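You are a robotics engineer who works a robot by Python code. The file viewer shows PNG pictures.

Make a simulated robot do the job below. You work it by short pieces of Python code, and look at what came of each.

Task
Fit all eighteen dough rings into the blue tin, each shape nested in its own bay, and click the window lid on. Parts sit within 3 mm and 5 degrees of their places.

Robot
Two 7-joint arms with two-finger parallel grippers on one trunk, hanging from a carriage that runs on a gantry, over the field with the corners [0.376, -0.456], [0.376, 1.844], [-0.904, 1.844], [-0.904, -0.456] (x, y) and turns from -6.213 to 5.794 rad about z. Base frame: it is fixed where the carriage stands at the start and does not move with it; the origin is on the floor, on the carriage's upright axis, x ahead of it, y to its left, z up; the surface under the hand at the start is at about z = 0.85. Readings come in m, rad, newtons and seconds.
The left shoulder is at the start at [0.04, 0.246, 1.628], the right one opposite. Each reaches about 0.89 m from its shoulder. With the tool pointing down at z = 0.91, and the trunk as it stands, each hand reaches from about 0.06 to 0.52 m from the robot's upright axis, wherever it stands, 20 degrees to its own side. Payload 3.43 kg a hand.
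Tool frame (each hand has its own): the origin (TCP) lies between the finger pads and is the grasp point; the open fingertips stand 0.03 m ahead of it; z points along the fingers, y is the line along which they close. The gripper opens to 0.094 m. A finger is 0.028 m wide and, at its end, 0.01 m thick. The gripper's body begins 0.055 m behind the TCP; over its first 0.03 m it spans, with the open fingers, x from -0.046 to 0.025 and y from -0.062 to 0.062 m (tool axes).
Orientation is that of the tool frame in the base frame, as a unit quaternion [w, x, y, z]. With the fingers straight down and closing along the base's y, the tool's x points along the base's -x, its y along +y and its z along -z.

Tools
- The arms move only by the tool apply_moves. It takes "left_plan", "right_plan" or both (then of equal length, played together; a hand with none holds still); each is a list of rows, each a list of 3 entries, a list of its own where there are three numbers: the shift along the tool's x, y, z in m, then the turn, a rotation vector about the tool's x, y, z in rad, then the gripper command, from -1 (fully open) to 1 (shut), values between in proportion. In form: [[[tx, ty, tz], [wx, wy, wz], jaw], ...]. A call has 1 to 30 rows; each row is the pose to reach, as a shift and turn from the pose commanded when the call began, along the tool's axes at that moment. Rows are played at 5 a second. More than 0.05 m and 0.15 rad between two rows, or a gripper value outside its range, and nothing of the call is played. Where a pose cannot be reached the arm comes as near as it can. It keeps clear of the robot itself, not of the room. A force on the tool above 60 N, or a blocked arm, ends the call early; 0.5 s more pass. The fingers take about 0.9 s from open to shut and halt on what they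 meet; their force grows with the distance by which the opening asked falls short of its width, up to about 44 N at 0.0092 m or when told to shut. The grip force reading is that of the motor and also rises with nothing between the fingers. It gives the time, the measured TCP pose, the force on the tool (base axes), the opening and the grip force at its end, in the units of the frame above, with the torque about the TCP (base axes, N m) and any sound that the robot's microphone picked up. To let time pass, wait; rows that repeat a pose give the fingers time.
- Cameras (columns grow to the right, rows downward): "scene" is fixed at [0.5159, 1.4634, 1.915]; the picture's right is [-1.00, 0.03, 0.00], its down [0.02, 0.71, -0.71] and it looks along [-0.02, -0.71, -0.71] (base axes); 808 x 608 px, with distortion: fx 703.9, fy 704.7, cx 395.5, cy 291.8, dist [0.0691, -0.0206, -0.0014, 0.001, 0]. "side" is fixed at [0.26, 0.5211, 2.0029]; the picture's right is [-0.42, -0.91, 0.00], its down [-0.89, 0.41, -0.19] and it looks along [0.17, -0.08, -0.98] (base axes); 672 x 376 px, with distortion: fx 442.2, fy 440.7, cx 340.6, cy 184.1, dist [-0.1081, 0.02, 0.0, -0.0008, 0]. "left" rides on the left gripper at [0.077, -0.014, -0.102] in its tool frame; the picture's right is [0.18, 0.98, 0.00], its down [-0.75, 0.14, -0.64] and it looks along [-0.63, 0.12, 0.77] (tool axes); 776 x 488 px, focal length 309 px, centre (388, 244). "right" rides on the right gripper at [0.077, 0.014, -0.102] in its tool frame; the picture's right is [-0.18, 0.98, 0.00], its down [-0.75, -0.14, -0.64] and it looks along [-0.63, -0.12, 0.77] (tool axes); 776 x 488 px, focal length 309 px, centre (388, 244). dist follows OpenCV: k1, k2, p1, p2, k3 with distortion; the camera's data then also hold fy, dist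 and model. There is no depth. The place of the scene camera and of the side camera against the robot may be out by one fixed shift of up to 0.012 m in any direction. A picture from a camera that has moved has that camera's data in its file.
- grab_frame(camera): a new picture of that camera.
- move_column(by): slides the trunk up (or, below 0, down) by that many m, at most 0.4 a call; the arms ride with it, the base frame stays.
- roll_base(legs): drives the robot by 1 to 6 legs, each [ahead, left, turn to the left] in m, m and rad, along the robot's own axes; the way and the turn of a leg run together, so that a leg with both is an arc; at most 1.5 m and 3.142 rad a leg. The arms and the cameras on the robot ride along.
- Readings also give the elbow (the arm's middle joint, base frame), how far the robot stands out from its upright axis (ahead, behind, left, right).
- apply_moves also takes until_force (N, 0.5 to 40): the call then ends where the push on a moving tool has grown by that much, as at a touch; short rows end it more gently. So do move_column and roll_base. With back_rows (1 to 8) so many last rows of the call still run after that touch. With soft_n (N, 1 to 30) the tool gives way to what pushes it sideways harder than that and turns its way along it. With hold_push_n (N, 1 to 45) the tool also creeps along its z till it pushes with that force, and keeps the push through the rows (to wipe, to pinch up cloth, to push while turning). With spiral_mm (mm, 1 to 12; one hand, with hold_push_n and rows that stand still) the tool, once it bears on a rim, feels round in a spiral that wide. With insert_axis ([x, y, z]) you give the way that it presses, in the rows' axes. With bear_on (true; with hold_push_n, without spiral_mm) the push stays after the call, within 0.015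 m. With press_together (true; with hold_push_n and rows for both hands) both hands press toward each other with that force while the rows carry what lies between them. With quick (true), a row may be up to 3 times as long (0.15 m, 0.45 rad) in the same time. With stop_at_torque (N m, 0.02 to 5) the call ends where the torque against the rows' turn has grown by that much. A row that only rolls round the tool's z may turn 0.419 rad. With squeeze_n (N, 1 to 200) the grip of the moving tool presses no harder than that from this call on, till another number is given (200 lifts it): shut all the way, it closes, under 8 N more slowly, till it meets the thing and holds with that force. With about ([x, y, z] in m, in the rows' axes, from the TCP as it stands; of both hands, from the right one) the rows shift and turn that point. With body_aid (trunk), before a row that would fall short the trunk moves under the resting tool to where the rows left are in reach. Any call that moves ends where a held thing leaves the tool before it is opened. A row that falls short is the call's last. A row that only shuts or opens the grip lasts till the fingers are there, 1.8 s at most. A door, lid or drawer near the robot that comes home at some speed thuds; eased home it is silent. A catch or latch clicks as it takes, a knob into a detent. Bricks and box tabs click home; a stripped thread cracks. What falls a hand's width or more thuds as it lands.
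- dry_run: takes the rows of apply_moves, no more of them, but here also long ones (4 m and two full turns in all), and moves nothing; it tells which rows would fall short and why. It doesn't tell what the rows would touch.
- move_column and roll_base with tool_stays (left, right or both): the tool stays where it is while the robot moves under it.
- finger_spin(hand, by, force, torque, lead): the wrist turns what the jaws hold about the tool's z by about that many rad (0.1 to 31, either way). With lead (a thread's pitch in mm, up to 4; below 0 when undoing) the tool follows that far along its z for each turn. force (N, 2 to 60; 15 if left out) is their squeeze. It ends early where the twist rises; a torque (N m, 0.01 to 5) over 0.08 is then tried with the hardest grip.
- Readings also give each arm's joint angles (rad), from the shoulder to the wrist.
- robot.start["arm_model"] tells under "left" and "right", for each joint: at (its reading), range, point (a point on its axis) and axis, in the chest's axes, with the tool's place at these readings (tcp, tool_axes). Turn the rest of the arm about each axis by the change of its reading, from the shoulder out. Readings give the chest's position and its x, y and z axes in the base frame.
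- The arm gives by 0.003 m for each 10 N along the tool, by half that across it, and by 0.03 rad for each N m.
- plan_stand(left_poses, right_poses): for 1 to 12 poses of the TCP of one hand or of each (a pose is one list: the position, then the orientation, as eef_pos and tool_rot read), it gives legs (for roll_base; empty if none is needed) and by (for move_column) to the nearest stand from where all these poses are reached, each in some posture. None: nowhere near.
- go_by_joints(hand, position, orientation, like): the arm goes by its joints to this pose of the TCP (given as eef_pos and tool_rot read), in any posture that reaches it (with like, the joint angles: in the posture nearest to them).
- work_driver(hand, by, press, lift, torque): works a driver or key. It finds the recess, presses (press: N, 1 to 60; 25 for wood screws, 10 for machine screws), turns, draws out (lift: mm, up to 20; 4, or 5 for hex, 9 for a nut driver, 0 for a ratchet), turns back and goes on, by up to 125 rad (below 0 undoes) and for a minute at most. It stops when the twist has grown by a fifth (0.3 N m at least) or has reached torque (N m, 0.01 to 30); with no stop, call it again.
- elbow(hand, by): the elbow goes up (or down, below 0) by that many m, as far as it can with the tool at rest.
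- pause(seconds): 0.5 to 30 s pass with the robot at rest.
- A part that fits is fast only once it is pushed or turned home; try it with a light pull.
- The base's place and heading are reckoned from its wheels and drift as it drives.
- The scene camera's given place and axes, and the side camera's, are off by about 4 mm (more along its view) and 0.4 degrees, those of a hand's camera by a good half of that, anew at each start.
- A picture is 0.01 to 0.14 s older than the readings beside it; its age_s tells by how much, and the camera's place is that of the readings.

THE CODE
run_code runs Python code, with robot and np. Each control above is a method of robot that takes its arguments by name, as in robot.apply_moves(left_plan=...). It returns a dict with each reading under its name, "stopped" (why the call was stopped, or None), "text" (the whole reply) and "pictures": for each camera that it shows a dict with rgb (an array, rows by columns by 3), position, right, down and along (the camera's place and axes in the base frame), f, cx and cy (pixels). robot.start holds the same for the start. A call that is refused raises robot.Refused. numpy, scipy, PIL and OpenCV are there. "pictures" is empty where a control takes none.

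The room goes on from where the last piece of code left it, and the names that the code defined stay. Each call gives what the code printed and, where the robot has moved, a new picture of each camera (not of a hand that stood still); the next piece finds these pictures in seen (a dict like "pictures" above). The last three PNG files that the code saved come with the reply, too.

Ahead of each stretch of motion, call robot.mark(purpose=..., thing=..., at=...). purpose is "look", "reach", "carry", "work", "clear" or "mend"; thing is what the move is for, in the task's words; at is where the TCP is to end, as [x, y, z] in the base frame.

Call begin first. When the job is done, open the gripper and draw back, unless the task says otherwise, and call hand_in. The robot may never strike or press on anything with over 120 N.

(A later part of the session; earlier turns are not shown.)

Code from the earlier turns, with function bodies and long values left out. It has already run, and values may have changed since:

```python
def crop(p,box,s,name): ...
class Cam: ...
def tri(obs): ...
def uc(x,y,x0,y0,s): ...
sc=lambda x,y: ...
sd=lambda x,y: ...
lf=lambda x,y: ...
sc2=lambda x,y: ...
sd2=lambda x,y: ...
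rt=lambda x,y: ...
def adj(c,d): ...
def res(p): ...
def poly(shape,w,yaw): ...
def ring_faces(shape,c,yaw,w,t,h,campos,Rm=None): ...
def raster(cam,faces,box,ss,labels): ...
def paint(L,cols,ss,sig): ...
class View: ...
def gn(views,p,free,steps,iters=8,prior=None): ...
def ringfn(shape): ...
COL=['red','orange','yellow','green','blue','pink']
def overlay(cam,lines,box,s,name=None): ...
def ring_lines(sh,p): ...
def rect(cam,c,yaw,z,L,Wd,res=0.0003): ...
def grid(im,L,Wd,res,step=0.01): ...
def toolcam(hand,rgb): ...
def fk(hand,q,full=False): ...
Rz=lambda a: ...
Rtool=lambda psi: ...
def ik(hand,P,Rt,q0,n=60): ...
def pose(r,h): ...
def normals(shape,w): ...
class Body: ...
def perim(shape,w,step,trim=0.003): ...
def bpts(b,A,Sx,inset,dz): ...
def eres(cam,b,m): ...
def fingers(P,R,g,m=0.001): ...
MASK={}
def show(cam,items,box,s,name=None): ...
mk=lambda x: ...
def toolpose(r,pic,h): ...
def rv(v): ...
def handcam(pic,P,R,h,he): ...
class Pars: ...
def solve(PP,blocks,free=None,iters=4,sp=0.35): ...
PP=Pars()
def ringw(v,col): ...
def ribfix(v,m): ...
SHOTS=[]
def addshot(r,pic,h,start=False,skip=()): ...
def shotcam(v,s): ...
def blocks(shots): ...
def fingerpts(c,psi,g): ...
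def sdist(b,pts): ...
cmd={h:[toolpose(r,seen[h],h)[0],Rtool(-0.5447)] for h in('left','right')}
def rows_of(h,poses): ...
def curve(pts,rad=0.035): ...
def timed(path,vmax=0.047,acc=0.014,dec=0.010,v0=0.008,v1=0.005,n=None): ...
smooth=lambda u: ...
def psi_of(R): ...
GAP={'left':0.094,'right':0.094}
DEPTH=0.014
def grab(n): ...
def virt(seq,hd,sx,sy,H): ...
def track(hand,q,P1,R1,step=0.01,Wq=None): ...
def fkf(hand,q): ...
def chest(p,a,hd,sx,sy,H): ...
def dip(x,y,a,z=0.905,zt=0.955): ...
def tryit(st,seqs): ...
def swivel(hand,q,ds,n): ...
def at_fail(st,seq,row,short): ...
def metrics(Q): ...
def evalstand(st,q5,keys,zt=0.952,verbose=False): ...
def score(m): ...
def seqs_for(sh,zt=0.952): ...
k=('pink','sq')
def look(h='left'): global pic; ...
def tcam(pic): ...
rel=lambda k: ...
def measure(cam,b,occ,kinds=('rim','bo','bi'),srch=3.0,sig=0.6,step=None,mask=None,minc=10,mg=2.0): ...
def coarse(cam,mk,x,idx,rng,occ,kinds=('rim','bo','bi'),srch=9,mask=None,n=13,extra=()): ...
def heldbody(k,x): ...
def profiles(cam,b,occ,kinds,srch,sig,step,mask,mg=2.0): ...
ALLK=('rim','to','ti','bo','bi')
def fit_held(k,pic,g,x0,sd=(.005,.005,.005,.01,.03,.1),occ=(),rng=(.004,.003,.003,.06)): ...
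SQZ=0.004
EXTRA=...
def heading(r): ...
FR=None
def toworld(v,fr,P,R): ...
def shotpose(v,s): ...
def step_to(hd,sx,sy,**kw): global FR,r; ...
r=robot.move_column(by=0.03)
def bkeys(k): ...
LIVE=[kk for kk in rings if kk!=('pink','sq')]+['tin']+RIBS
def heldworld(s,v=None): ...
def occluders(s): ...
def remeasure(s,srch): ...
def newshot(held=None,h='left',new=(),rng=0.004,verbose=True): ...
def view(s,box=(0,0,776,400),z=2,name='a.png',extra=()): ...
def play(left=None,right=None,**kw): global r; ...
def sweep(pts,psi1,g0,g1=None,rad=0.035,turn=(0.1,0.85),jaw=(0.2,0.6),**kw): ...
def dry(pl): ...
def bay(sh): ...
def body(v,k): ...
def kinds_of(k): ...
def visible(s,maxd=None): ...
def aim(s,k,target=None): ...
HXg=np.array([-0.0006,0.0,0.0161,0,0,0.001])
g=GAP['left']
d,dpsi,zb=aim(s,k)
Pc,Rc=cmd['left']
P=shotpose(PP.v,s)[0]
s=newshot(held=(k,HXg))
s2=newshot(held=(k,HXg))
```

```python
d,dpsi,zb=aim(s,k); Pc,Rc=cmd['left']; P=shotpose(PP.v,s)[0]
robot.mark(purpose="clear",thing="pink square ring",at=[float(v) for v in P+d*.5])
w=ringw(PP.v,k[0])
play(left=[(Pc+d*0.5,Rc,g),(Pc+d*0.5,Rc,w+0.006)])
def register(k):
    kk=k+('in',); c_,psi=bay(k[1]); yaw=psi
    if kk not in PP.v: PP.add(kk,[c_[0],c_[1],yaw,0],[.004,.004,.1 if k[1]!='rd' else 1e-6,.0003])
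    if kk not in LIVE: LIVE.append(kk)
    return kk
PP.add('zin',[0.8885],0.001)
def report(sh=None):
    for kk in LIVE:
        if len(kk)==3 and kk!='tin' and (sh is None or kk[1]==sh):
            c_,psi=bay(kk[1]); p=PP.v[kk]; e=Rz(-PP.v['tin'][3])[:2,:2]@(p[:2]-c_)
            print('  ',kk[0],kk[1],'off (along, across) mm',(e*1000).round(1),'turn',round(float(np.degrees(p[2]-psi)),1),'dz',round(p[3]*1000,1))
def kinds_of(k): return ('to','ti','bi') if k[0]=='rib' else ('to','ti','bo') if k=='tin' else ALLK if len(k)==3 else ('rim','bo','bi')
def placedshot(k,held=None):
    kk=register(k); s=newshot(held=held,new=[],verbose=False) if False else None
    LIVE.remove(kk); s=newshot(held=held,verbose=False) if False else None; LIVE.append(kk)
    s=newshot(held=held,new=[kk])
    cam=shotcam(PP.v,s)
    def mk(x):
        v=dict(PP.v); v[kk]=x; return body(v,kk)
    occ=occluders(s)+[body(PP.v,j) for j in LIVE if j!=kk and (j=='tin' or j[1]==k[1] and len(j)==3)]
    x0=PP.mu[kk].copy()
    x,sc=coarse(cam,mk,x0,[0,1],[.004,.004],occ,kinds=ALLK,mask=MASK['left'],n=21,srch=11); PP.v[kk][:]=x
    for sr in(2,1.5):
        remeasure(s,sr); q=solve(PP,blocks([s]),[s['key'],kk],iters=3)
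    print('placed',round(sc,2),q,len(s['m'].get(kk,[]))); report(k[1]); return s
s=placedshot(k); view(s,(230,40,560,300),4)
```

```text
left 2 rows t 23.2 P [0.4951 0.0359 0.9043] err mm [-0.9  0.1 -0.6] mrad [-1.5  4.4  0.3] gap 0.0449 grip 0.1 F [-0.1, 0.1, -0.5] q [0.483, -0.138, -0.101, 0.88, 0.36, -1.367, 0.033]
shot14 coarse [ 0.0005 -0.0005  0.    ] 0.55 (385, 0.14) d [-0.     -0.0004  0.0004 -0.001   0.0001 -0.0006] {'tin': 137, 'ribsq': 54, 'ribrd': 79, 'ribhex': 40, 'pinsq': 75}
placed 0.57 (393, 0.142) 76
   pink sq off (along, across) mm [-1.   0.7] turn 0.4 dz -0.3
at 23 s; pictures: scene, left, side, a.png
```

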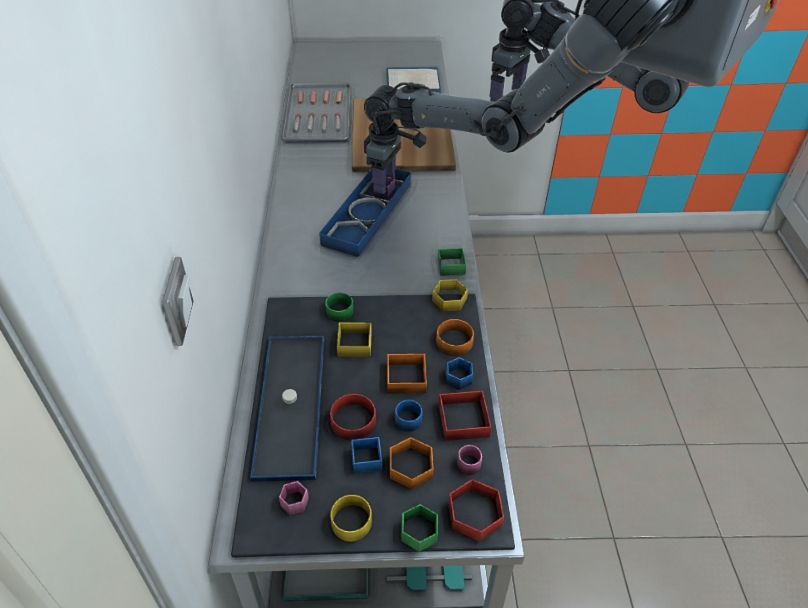

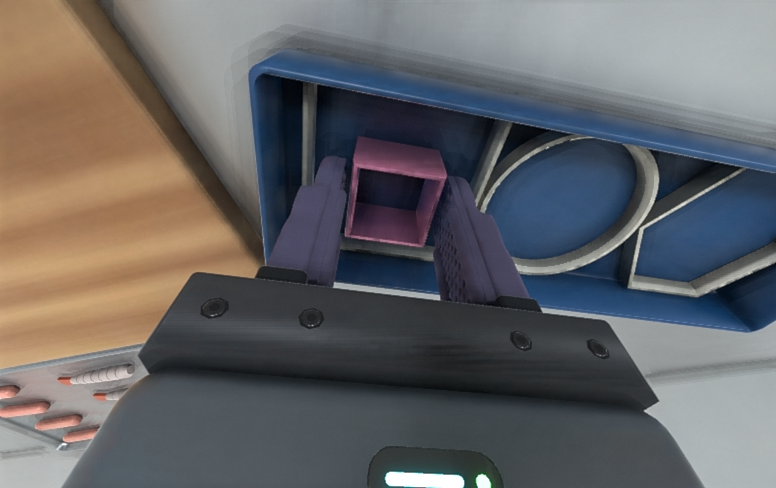

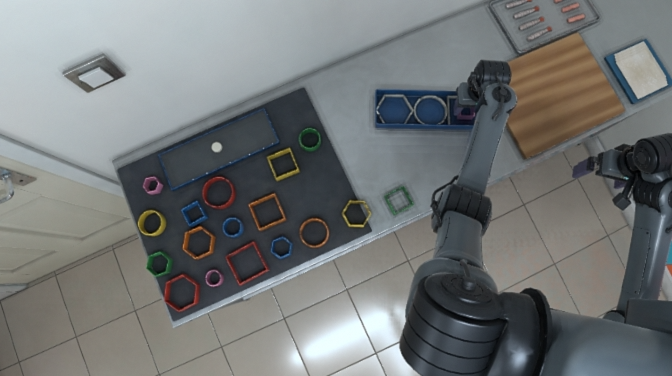

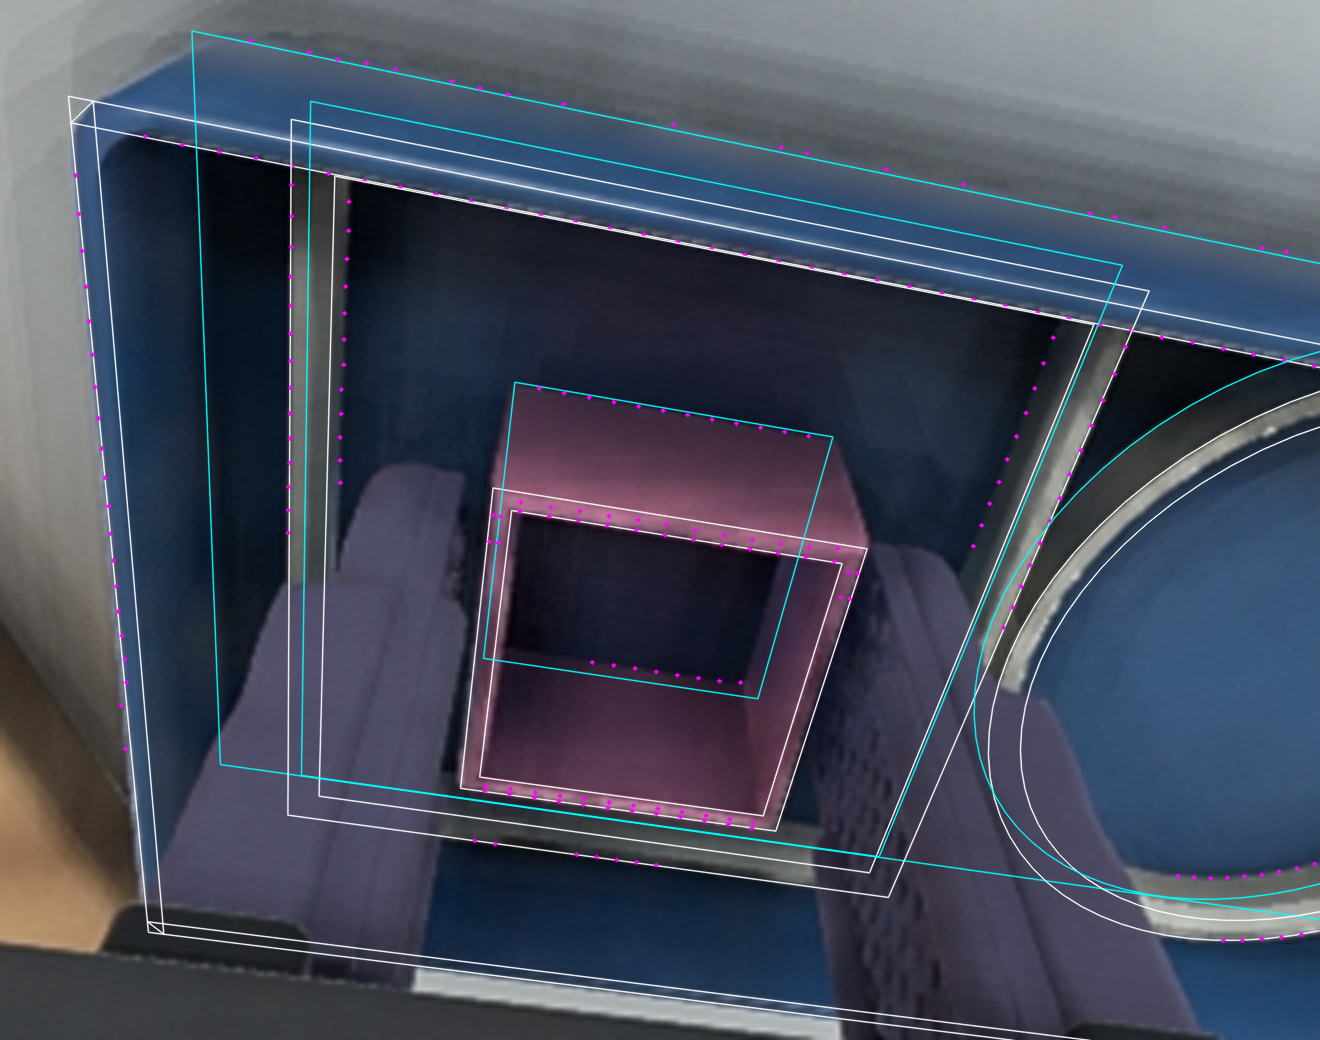

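```python
NAME={'sq':'square','rd':'round','hex':'hexagon'}
tname=lambda k:'%s %s ring'%(k[0],NAME[k[1]])
fl=lambda a:[float(v) for v in a]
ZT=0.955
def grasp_pose(k,psi,off=(0,0)):
    b=body(PP.v,k); return np.array([b.c[0],b.c[1],b.c[2]-DEPTH+0.03])+Rz(psi)@[off[0],off[1],0]
def reach(k,psi,extra=0.016,hover=0.0,off=(0,0),via=()):
    G=grasp_pose(k,psi,off); P=cmd['left'][0]; g1=min(0.094,ringw(PP.v,k[0])+extra)
    pts=([[P[0],P[1],ZT]] if P[2]<0.93 else [])+list(via)+[[G[0],G[1],ZT],G+[0,0,hover]]
    rad=([0.024] if P[2]<0.93 else [])+[0.06]*len(via)+[0.02]
    pl=sweep(pts,psi,GAP['left'],g1,rad=rad,jaw=(0.1,0.5)); dry(pl)
    robot.mark(purpose="reach",thing=tname(k),at=fl(G))
    play(left=pl); s=newshot(); P,R=shotpose(PP.v,s)
    print('vision err mm',((P-cmd['left'][0])*1000).round(1),'ring samples',len(s['m'].get(k,[])),'ring res',np.round(np.median(np.abs(eres(shotcam(PP.v,s),body(PP.v,k),s['m'][k]))),2) if k in s['m'] else None)
    return s
cmd['left'][0]=np.array([0.4957,0.0359,0.9047])
k=('blue','sq'); psi=PP.v[k][2]
s=reach(k,psi,extra=0.010,hover=0.026,off=(-0.002,0.0015))
print(solve(PP,blocks([t for t in SHOTS])+EXTRA,iters=2)); print(PP.v[k],PP.v['z'],PP.v['he_left'],PP.v[s['key']])
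view(s)
```

```text
left 21 rows t 27.8 P [0.533  0.8071 0.9295] err mm [-3.1  1.  -1.6] mrad [0.8 4.2 2.3] gap 0.057 grip 0.0 F [0.6, -0.1, 0.0] q [0.093, 0.503, 1.408, 0.932, 0.14, -1.442, -0.794]
shot15 coarse [-0.001   0.0005  0.    ] 0.76 (401, 0.114) d [-0.0005  0.0005 -0.0004 -0.0002  0.0014 -0.0012] {'blusq': 81, 'redrd': 104, 'yelrd': 62, 'blurd': 18, 'orahex': 72, 'grehex': 64}
vision err mm [-3.6  1.5 -2. ] ring samples 81 ring res 0.14
(7862, 0.111)
[0.5383 0.8045 0.0934] [0.8895 0.8799] [-0.0013 -0.0017  0.0005  0.0001  0.0019  0.0049] [-0.0002  0.0001 -0.0003  0.0001  0.0011 -0.0009]
at 28 s; pictures: scene, left, side, a.png
```

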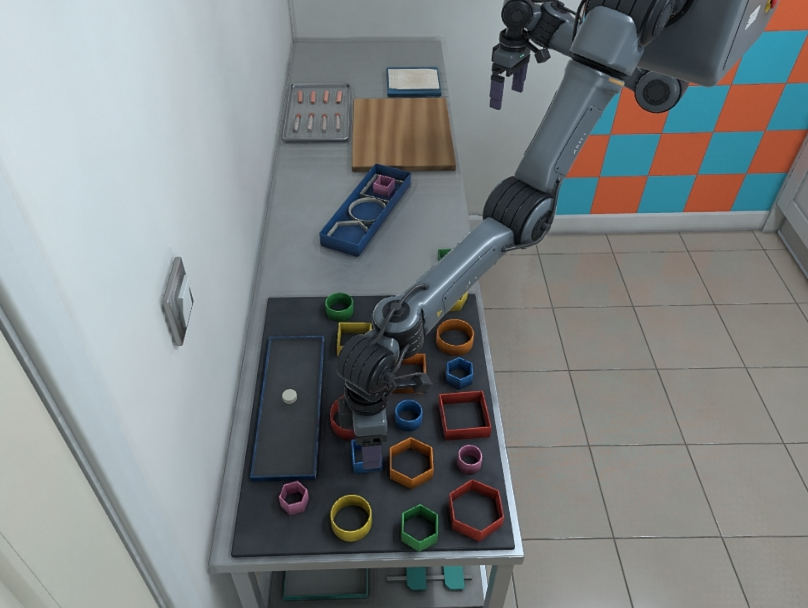

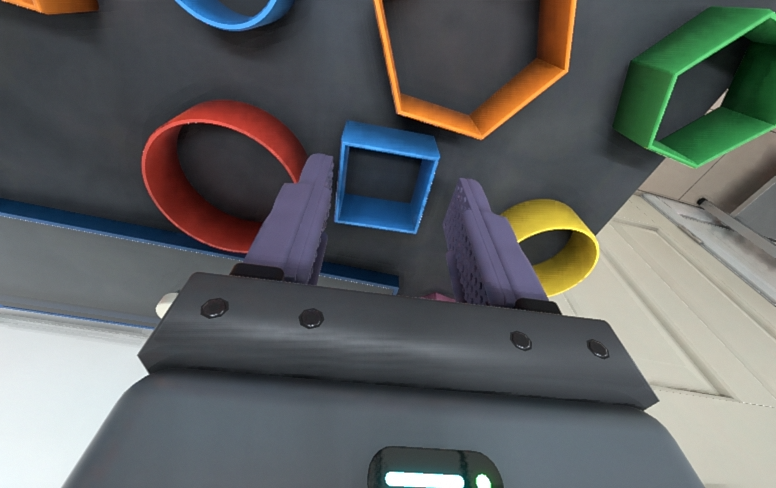

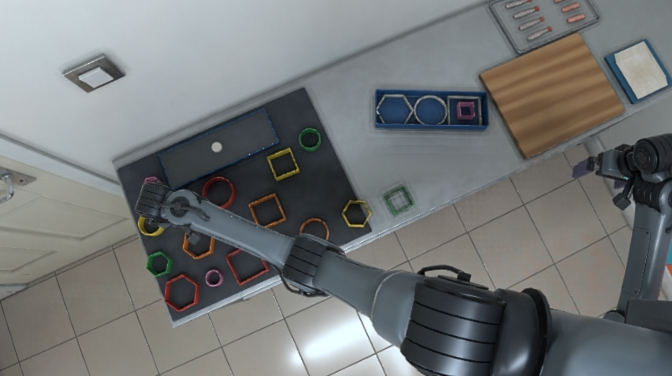

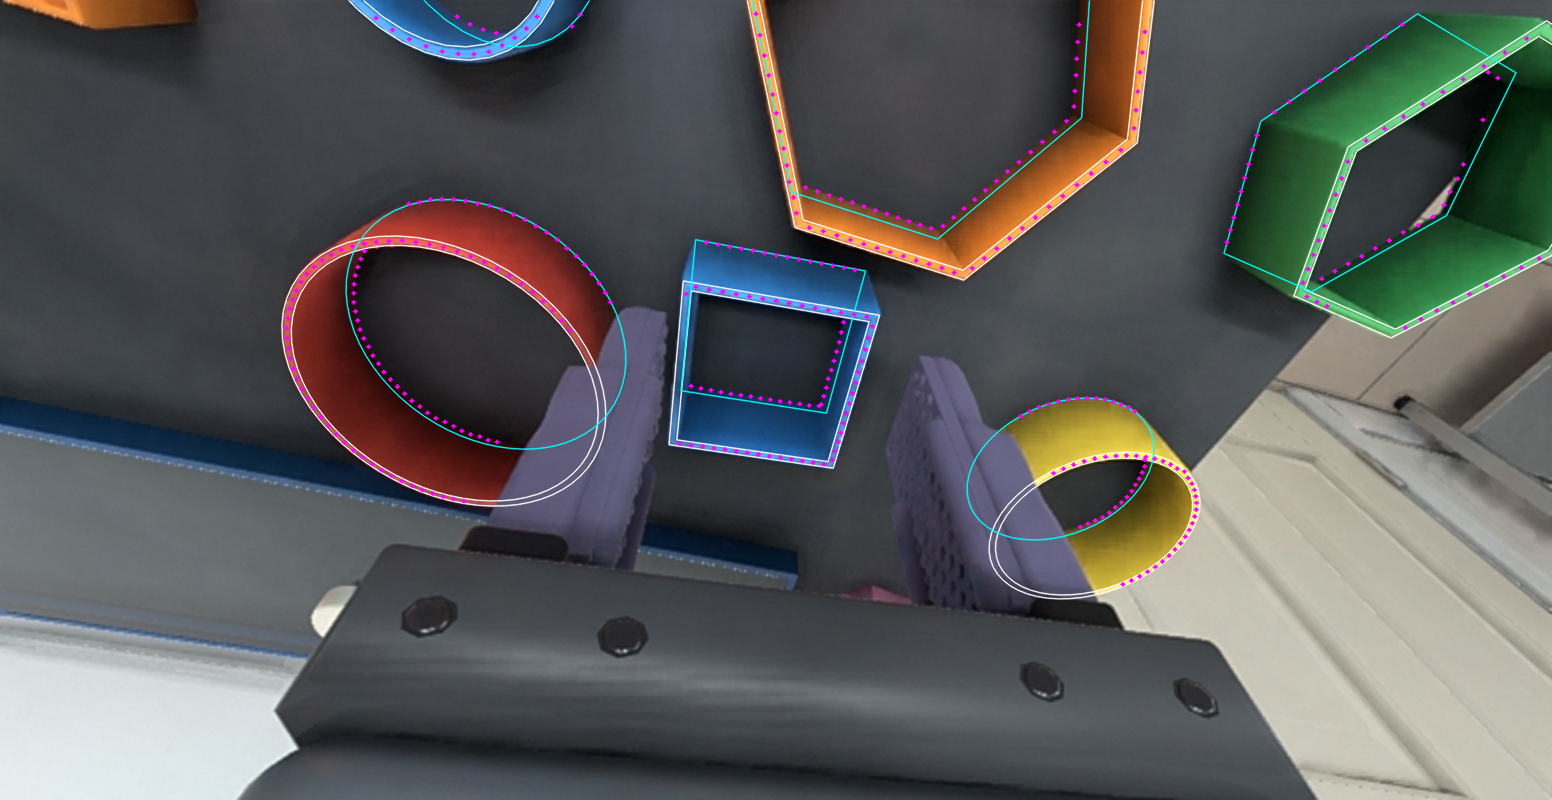

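```python
cmd['left'][1]=rv([-0.002,0.003,0.004])@cmd['left'][1]
def descend(k,psi,s,off=(0,0)):
    G=grasp_pose(k,psi,off); P,R=shotpose(PP.v,s); cmd['left'][0]=P.copy()
    pl=timed(curve([P,[G[0],G[1],P[2]-0.007],G],0.003)); g=GAP['left']
    robot.mark(purpose="reach",thing=tname(k),at=fl(G))
    play(left=[(p,Rtool(psi),g) for p in pl])
def check_grasp(k,off=(0,0)):
    P,R=toworld(PP.v,FR,*toolpose(r,pic,'left')); b=body(PP.v,k); x0=np.r_[R.T@(b.c-P),0,0,(np.pi/6 if k[1]=='hex' else 0)]
    if k[1]=='hex': x0[5]=np.pi/2
    x,m,q,c=fit_held(k,pic,r['left_finger_gap'],x0); print('between fingers',x,q,'expected',x0[:3])
    return x,m,q,c
descend(k,psi,s,off=(-0.001,0.0015))
x,m,q,c=check_grasp(k); show(c,[(heldbody(k,x),m)],(230,60,560,300),4,'a.png');
```

```text
left 3 rows t 28.8 P [0.5386 0.8064 0.9071] err mm [1.4 0.5 1.5] mrad [-0.  -3.9  1.3] gap 0.057 grip 0.1 F [0.2, 0.1, 0.3] q [0.11, 0.539, 1.412, 0.806, 0.126, -1.349, -0.785]
between fingers [ 0.0008 -0.0022  0.0175  0.0035 -0.0041 -0.0033] (0.82, 193, 0.095) expected [ 0.0006 -0.0018  0.0175]
at 29 s; pictures: scene, left, side, a.png
```

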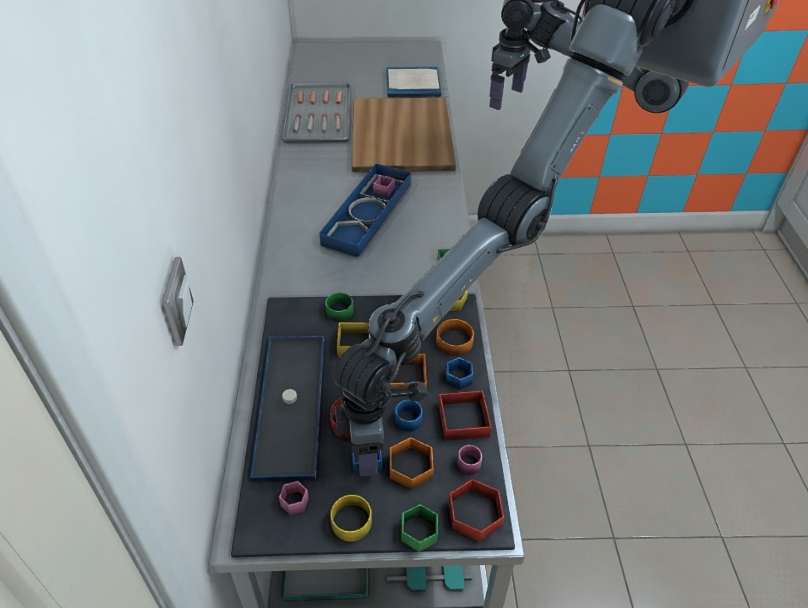

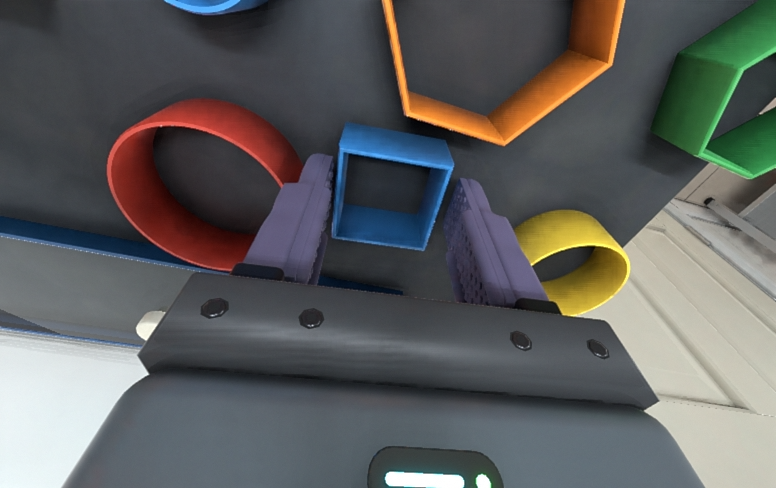

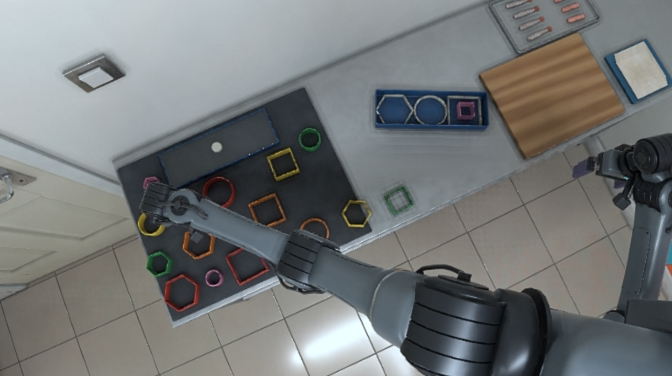

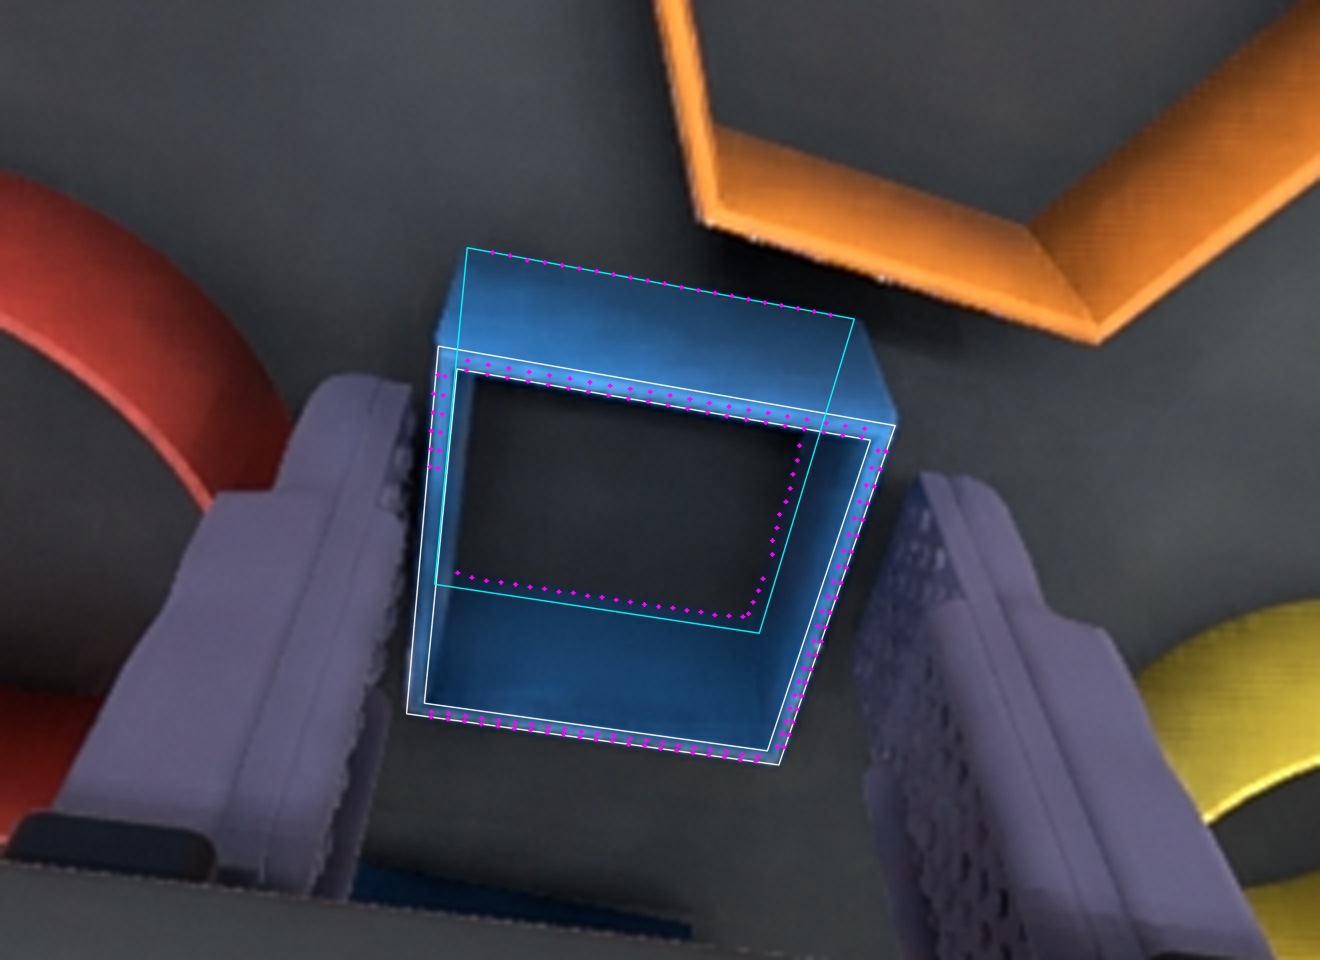

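```python
ZFL=0.8583
def target(k,wprev=0.5):
    c_,psi=bay(k[1]); i=COL.index(k[0])
    if i==5: return c_
    pv=PP.v[(COL[i+1],k[1],'in')][:2]; return c_+wprev*(pv-c_)
def carry(k,x,psi_rel=0.0,via=(),hoverz=0.8935):
    """close, lift, sweep to the bay; x = place of the ring in the hand"""
    global HXg
    HXg=np.array([x[0],0,x[2],0,0,{'sq':0,'rd':0,'hex':np.pi/2}[k[1]]]); g=ringw(PP.v,k[0])-SQZ
    c_,psi=bay(k[1]); psi+=psi_rel; P,R=cmd['left']
    H_=np.r_[target(k)-(Rtool(psi)@[x[0],0,0])[:2],hoverz+0.030+x[2]]; zt=0.916+0.030+x[2]
    pl=[(P,R,g)]+sweep([[P[0],P[1],zt]]+[[v[0],v[1],zt] for v in via]+[[H_[0],H_[1],zt],H_],psi,g,rad=[0.022]+[0.06]*len(via)+[0.011],turn=(0.05,0.8)); dry(pl)
    robot.mark(purpose="carry",thing=tname(k),at=fl(H_-[0,0,hoverz-ZFL]))
    if k in LIVE: LIVE.remove(k)
    play(left=pl)
    return hovershot(k)
def hovershot(k,name='a.png'):
    x2,hm,q,c=fit_held(k,pic,r['left_finger_gap'],HXg,rng=(.003,.001,.002,.02)); print('in hand',x2,q,'was',HXg[[0,2]])
    s=newshot(held=(k,HXg)); P,R=shotpose(PP.v,s); s['x2']=x2
    ins=[j for j in s['m'] if j!='tin' and len(j)==3]
    if ins:
        sh=[t for t in SHOTS if any(j in t['m'] for j in ins)][-6:]
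        solve(PP,blocks(sh),[t['key'] for t in sh]+ins,iters=2); report(k[1])
    d,dpsi,zb=aim(s,k,target(k)); print('vision err',((P-cmd['left'][0])*1000).round(1),'aim mm',(d*1000).round(1),'deg',np.degrees(dpsi).round(2),'bottom',round(zb,4))
    view(s,(200,10,620,290),3.4,name,extra=[(heldworld(s),hm)]); return s
s=carry(k,x)
```

```text
left 22 rows t 34.1 P [0.495  0.0337 0.9395] err mm [-1.1 -2.  -1.5] mrad [-1.3 -3.   1.6] gap 0.0473 grip 17.3 F [-0.2, -0.2, 1.2] q [0.459, -0.115, -0.159, 1.019, 0.391, -1.484, 0.037]
in hand [ 0.0003 -0.      0.0187 -0.0058 -0.0062  0.0059] (0.48, 105, 0.158) was [0.0008 0.0175]
shot16 coarse [0.0005 0.     0.    ] 0.56 (503, 0.165) d [ 0.0006  0.0002  0.0001 -0.0005  0.0017 -0.0002] {'tin': 198, 'ribsq': 104, 'ribrd': 87, 'ribhex': 70, 'pinsq': 44}
   pink sq off (along, across) mm [-0.8  0.3] turn 0.6 dz -0.2
vision err [-0.5 -1.8 -1.4] aim mm [0.5 1.9 0. ] deg -0.08 bottom 0.8921
at 34 s; pictures: scene, left, side, a.png
```

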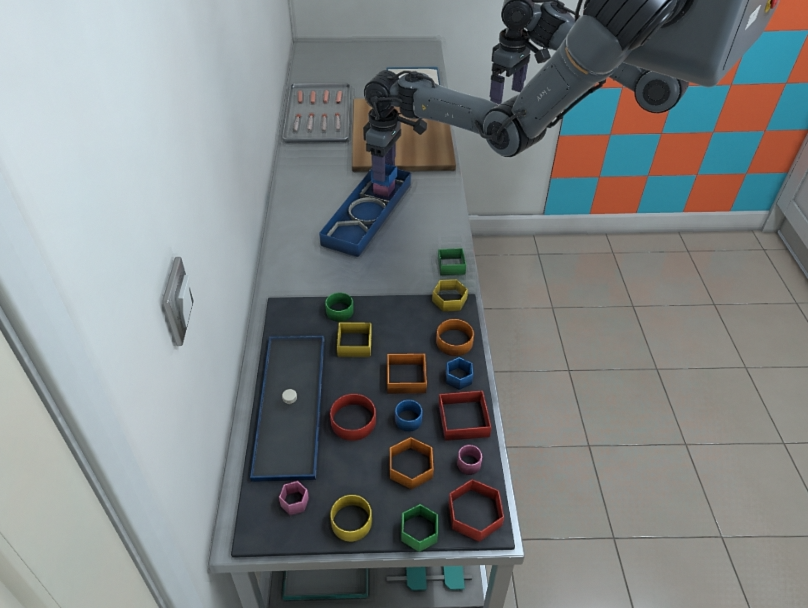

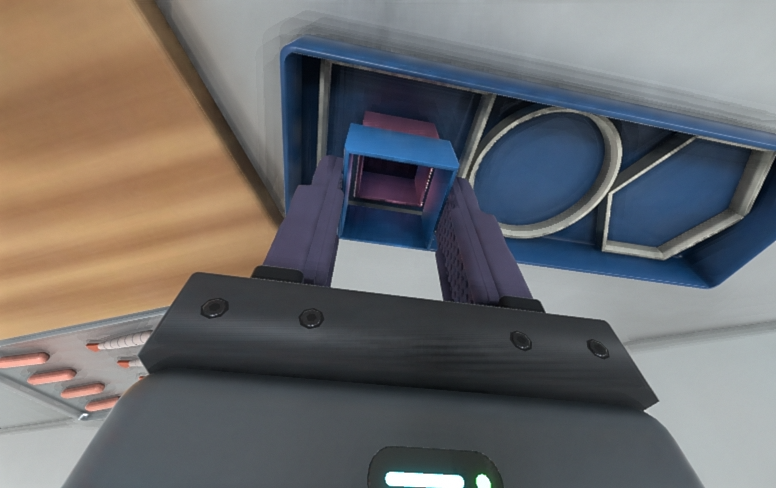

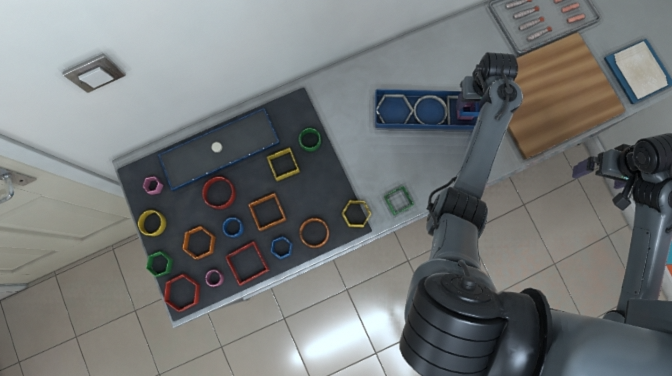

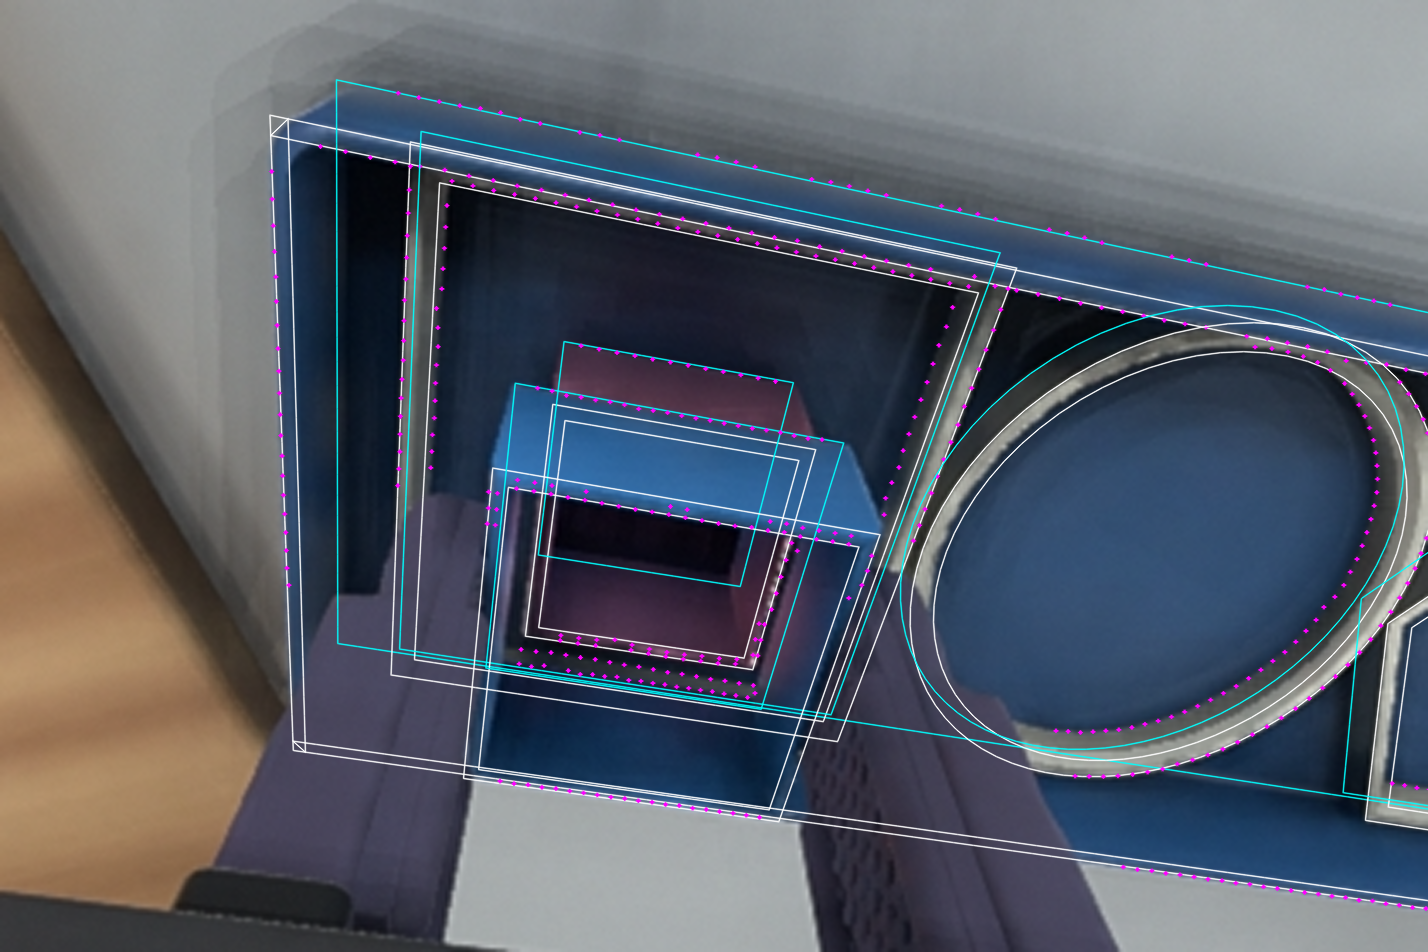

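```python
def insert(k,s,gain=0.9,zend=None,tgt=None):
    d,dpsi,zb=aim(s,k,target(k) if tgt is None else tgt); P,R=shotpose(PP.v,s); R2=Rz(dpsi)@cmd['left'][1]; g=GAP['left']; cmd['left'][0]=P.copy()
    zend=ZFL+0.0005 if zend is None else zend; top=0.8885
    zs=[zb-0.001] if np.linalg.norm(d)<0.003 else [zb-0.0003,zb-0.001]
    while zs[-1]>top-0.002 and k[0]!='pink': zs.append(zs[-1]-0.002)
    n=int(np.ceil((zs[-1]-zend-0.002)/0.005)); zs+=list(np.linspace(zs[-1],zend+0.002,n+1)[1:])+[zend]
    n0=1 if np.linalg.norm(d)<0.003 else 2
    pl=[(P+gain*d*min(1,(i+1)/n0)+[0,0,z-zb],R2,g) for i,z in enumerate(zs)]
    robot.mark(purpose="carry",thing=tname(k),at=fl(pl[-1][0]))
    play(left=pl,until_force=4)
    return hovershot(k)
s=insert(k,s)
```

```text
left 10 rows t 36.5 P [0.4976 0.0375 0.907 ] err mm [1.6 1.8 0.7] mrad [-0.6 -2.6  3.5] gap 0.0473 grip 17.1 F [0.2, 0.1, -0.3] q [0.48, -0.129, -0.106, 0.895, 0.353, -1.375, 0.042]
in hand [ 0.0008  0.0001  0.0175 -0.0013 -0.008   0.0014] (0.61, 117, 0.134) was [0.0008 0.0175]
shot17 coarse [0. 0. 0.] 0.51 (404, 0.121) d [-0.0003 -0.0002  0.0002 -0.0005  0.0006 -0.0013] {'tin': 164, 'ribsq': 60, 'ribrd': 79, 'ribhex': 44, 'pinsq': 57}
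   pink sq off (along, across) mm [-0.8  0.3] turn 0.5 dz -0.2
vision err [1.3 1.6 0.9] aim mm [-1.2 -1.5  0. ] deg -0.05 bottom 0.8597
at 37 s; pictures: scene, left, side, a.png
```

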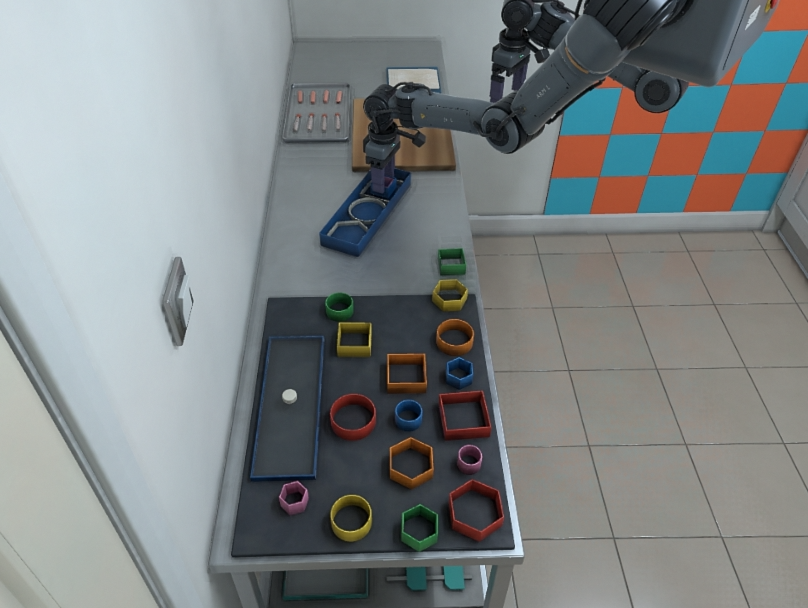

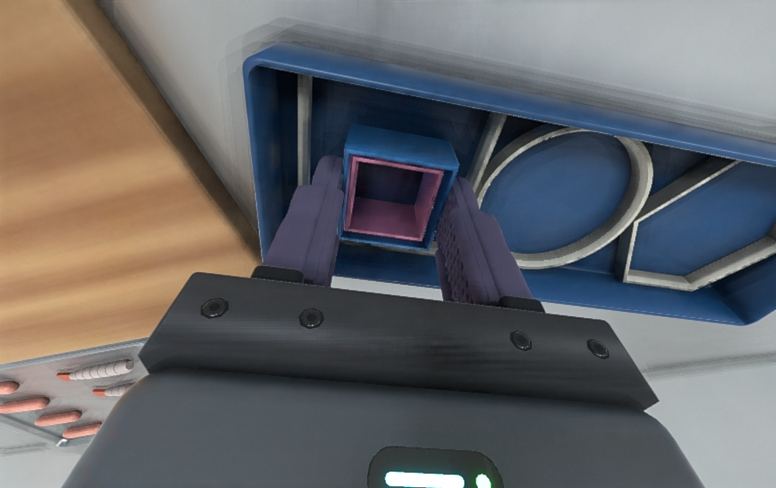

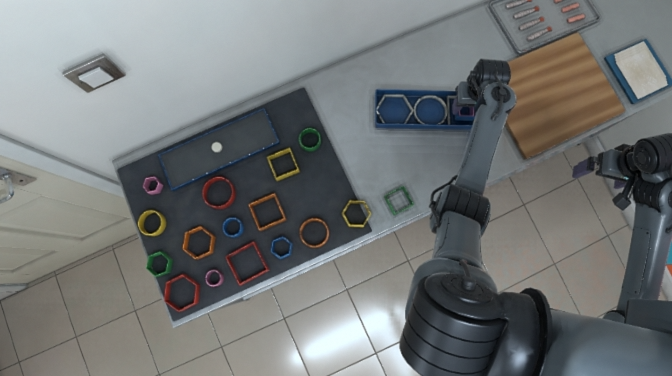

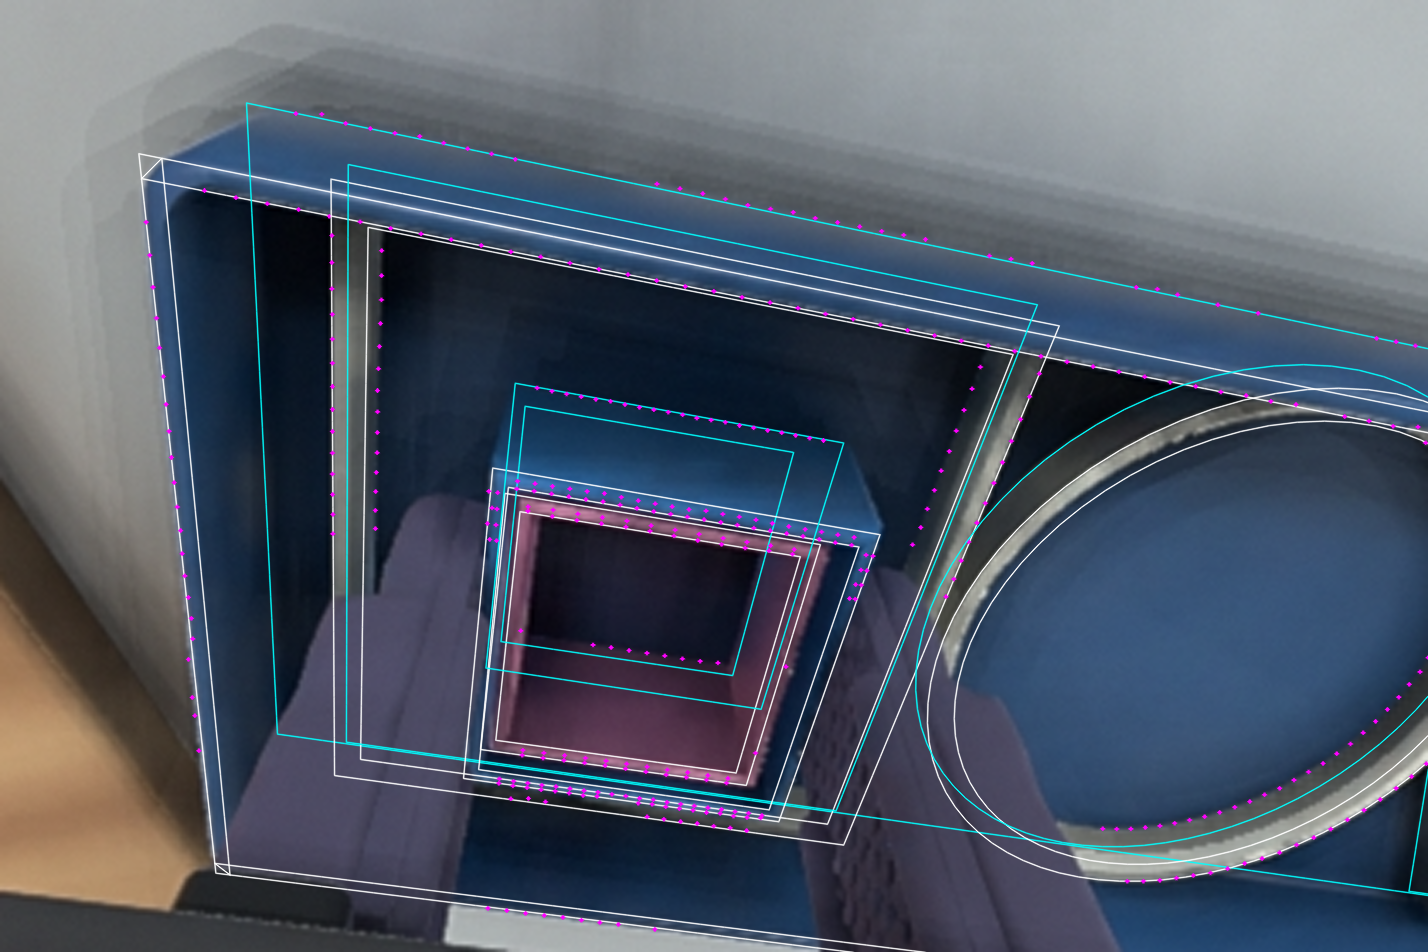

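```python
def inner(sh): return [j for j in LIVE if j!='tin' and len(j)==3 and j[1]==sh]
def refit_inner(s,sh,verbose=True):
    """fit each ring of that bay afresh in this picture; forget older views of one that has moved"""
    cam=shotcam(PP.v,s)
    for kk in inner(sh)[::-1]:
        def mk(x):
            v=dict(PP.v); v[kk]=x; return body(v,kk)
        occ=occluders(s)+[body(PP.v,j) for j in inner(sh)+['tin'] if j!=kk]
        x0=PP.v[kk].copy(); x,sc=coarse(cam,mk,x0,[0,1],[.003,.003],occ,kinds=('rim','to','ti'),mask=MASK['left'],n=21,srch=9)
        Q=Pars(); Q.add('x',x,[.003,.003,.03 if sh!='rd' else 1e-6,.0002],mu=x0)
        for sr in(2,1.5):
            m=measure(cam,mk(Q.v['x']),occ,('rim','to','ti'),srch=sr,mask=MASK['left'],sig=.65)
            if len(m)<8: break
            q=solve(Q,[(['x'],lambda v:eres(cam,mk(v['x']),m))],iters=3,sp=.5)
        if len(m)<8: print('  not seen',kk); continue
        mv=Q.v['x'][:2]-x0[:2]; sd_=Q.post['x'][:2].max()
        moved=np.linalg.norm(mv)>0.0005 and sd_<0.0004
        if moved:
            for t in SHOTS:
                if t is not s: t['m'].pop(kk,None); t['live']=[j for j in t.get('live',[]) if j!=kk]
            PP.v[kk][:]=Q.v['x']; s['m'][kk]=m
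        if verbose: print('  refit',kk[0],(mv*1000).round(1),'sc %.2f'%sc,q,'sd %.2f'%(sd_*1000),'MOVED' if moved else '')
def release(k,s,gain=0.5,opn=0.006,tgt=None):
    c_=bay(k[1])[0] if tgt is None else tgt
    d,dpsi,zb=aim(s,k,c_); P,R=shotpose(PP.v,s); cmd['left'][0]=P.copy(); Rc=cmd['left'][1]; g=GAP['left']; w=ringw(PP.v,k[0])
    dz=min(0,ZFL+0.0006-zb); print('before letting go: off',(d*1000).round(1),'above floor',round((zb-ZFL)*1000,1))
    pl=[]
    if np.linalg.norm(d)>0.0011 or dz<-0.0008:
        d=d*gain if np.linalg.norm(d)>0.0011 else d*0
        P=P+d+[0,0,dz]; pl=[(P,Rc,g),(P,Rc,g)]
    robot.mark(purpose="clear",thing=tname(k),at=fl(P))
    play(left=pl+[(P,Rc,min(.094,w+opn))])
    kk=register(k); PP.v[kk][:2]=(heldworld(s).c+(d if pl else 0))[:2]
    s=newshot(); refit_inner(s,k[1],False); remeasure(s,1.5); solve(PP,blocks([s]),[s['key'],kk],iters=2); report(k[1])
    view(s,(200,10,620,290),3.4); return s
refit_inner(s,'sq'); report()
s=release(k,s)
```

```text
refit pink [0.6 1.2] sc 0.84 (76, 0.276) sd 0.11 MOVED
   pink sq off (along, across) mm [0.6 0.3] turn 0.2 dz -0.2
before letting go: off [-0.9 -1.2  0. ] above floor 1.4
left 3 rows t 37.6 P [0.496  0.0373 0.9067] err mm [-0.9  0.6  0.3] mrad [-1.4 -3.1  3. ] gap 0.053 grip 0.0 F [0.1, 0.6, 0.7] q [0.478, -0.131, -0.108, 0.897, 0.353, -1.375, 0.042]
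shot18 coarse [ 0.001 -0.001  0.   ] 0.51 (511, 0.174) d [ 0.0005 -0.0006  0.0007 -0.0018  0.0005 -0.001 ] {'tin': 152, 'ribsq': 56, 'ribrd': 75, 'ribhex': 43, 'pinsq': 105, 'blusq': 80}
   pink sq off (along, across) mm [0.6 0.3] turn 0.2 dz -0.2
   blue sq off (along, across) mm [0.2 0.7] turn 0.2 dz 0.2
at 38 s; pictures: scene, left, side, a.png
```

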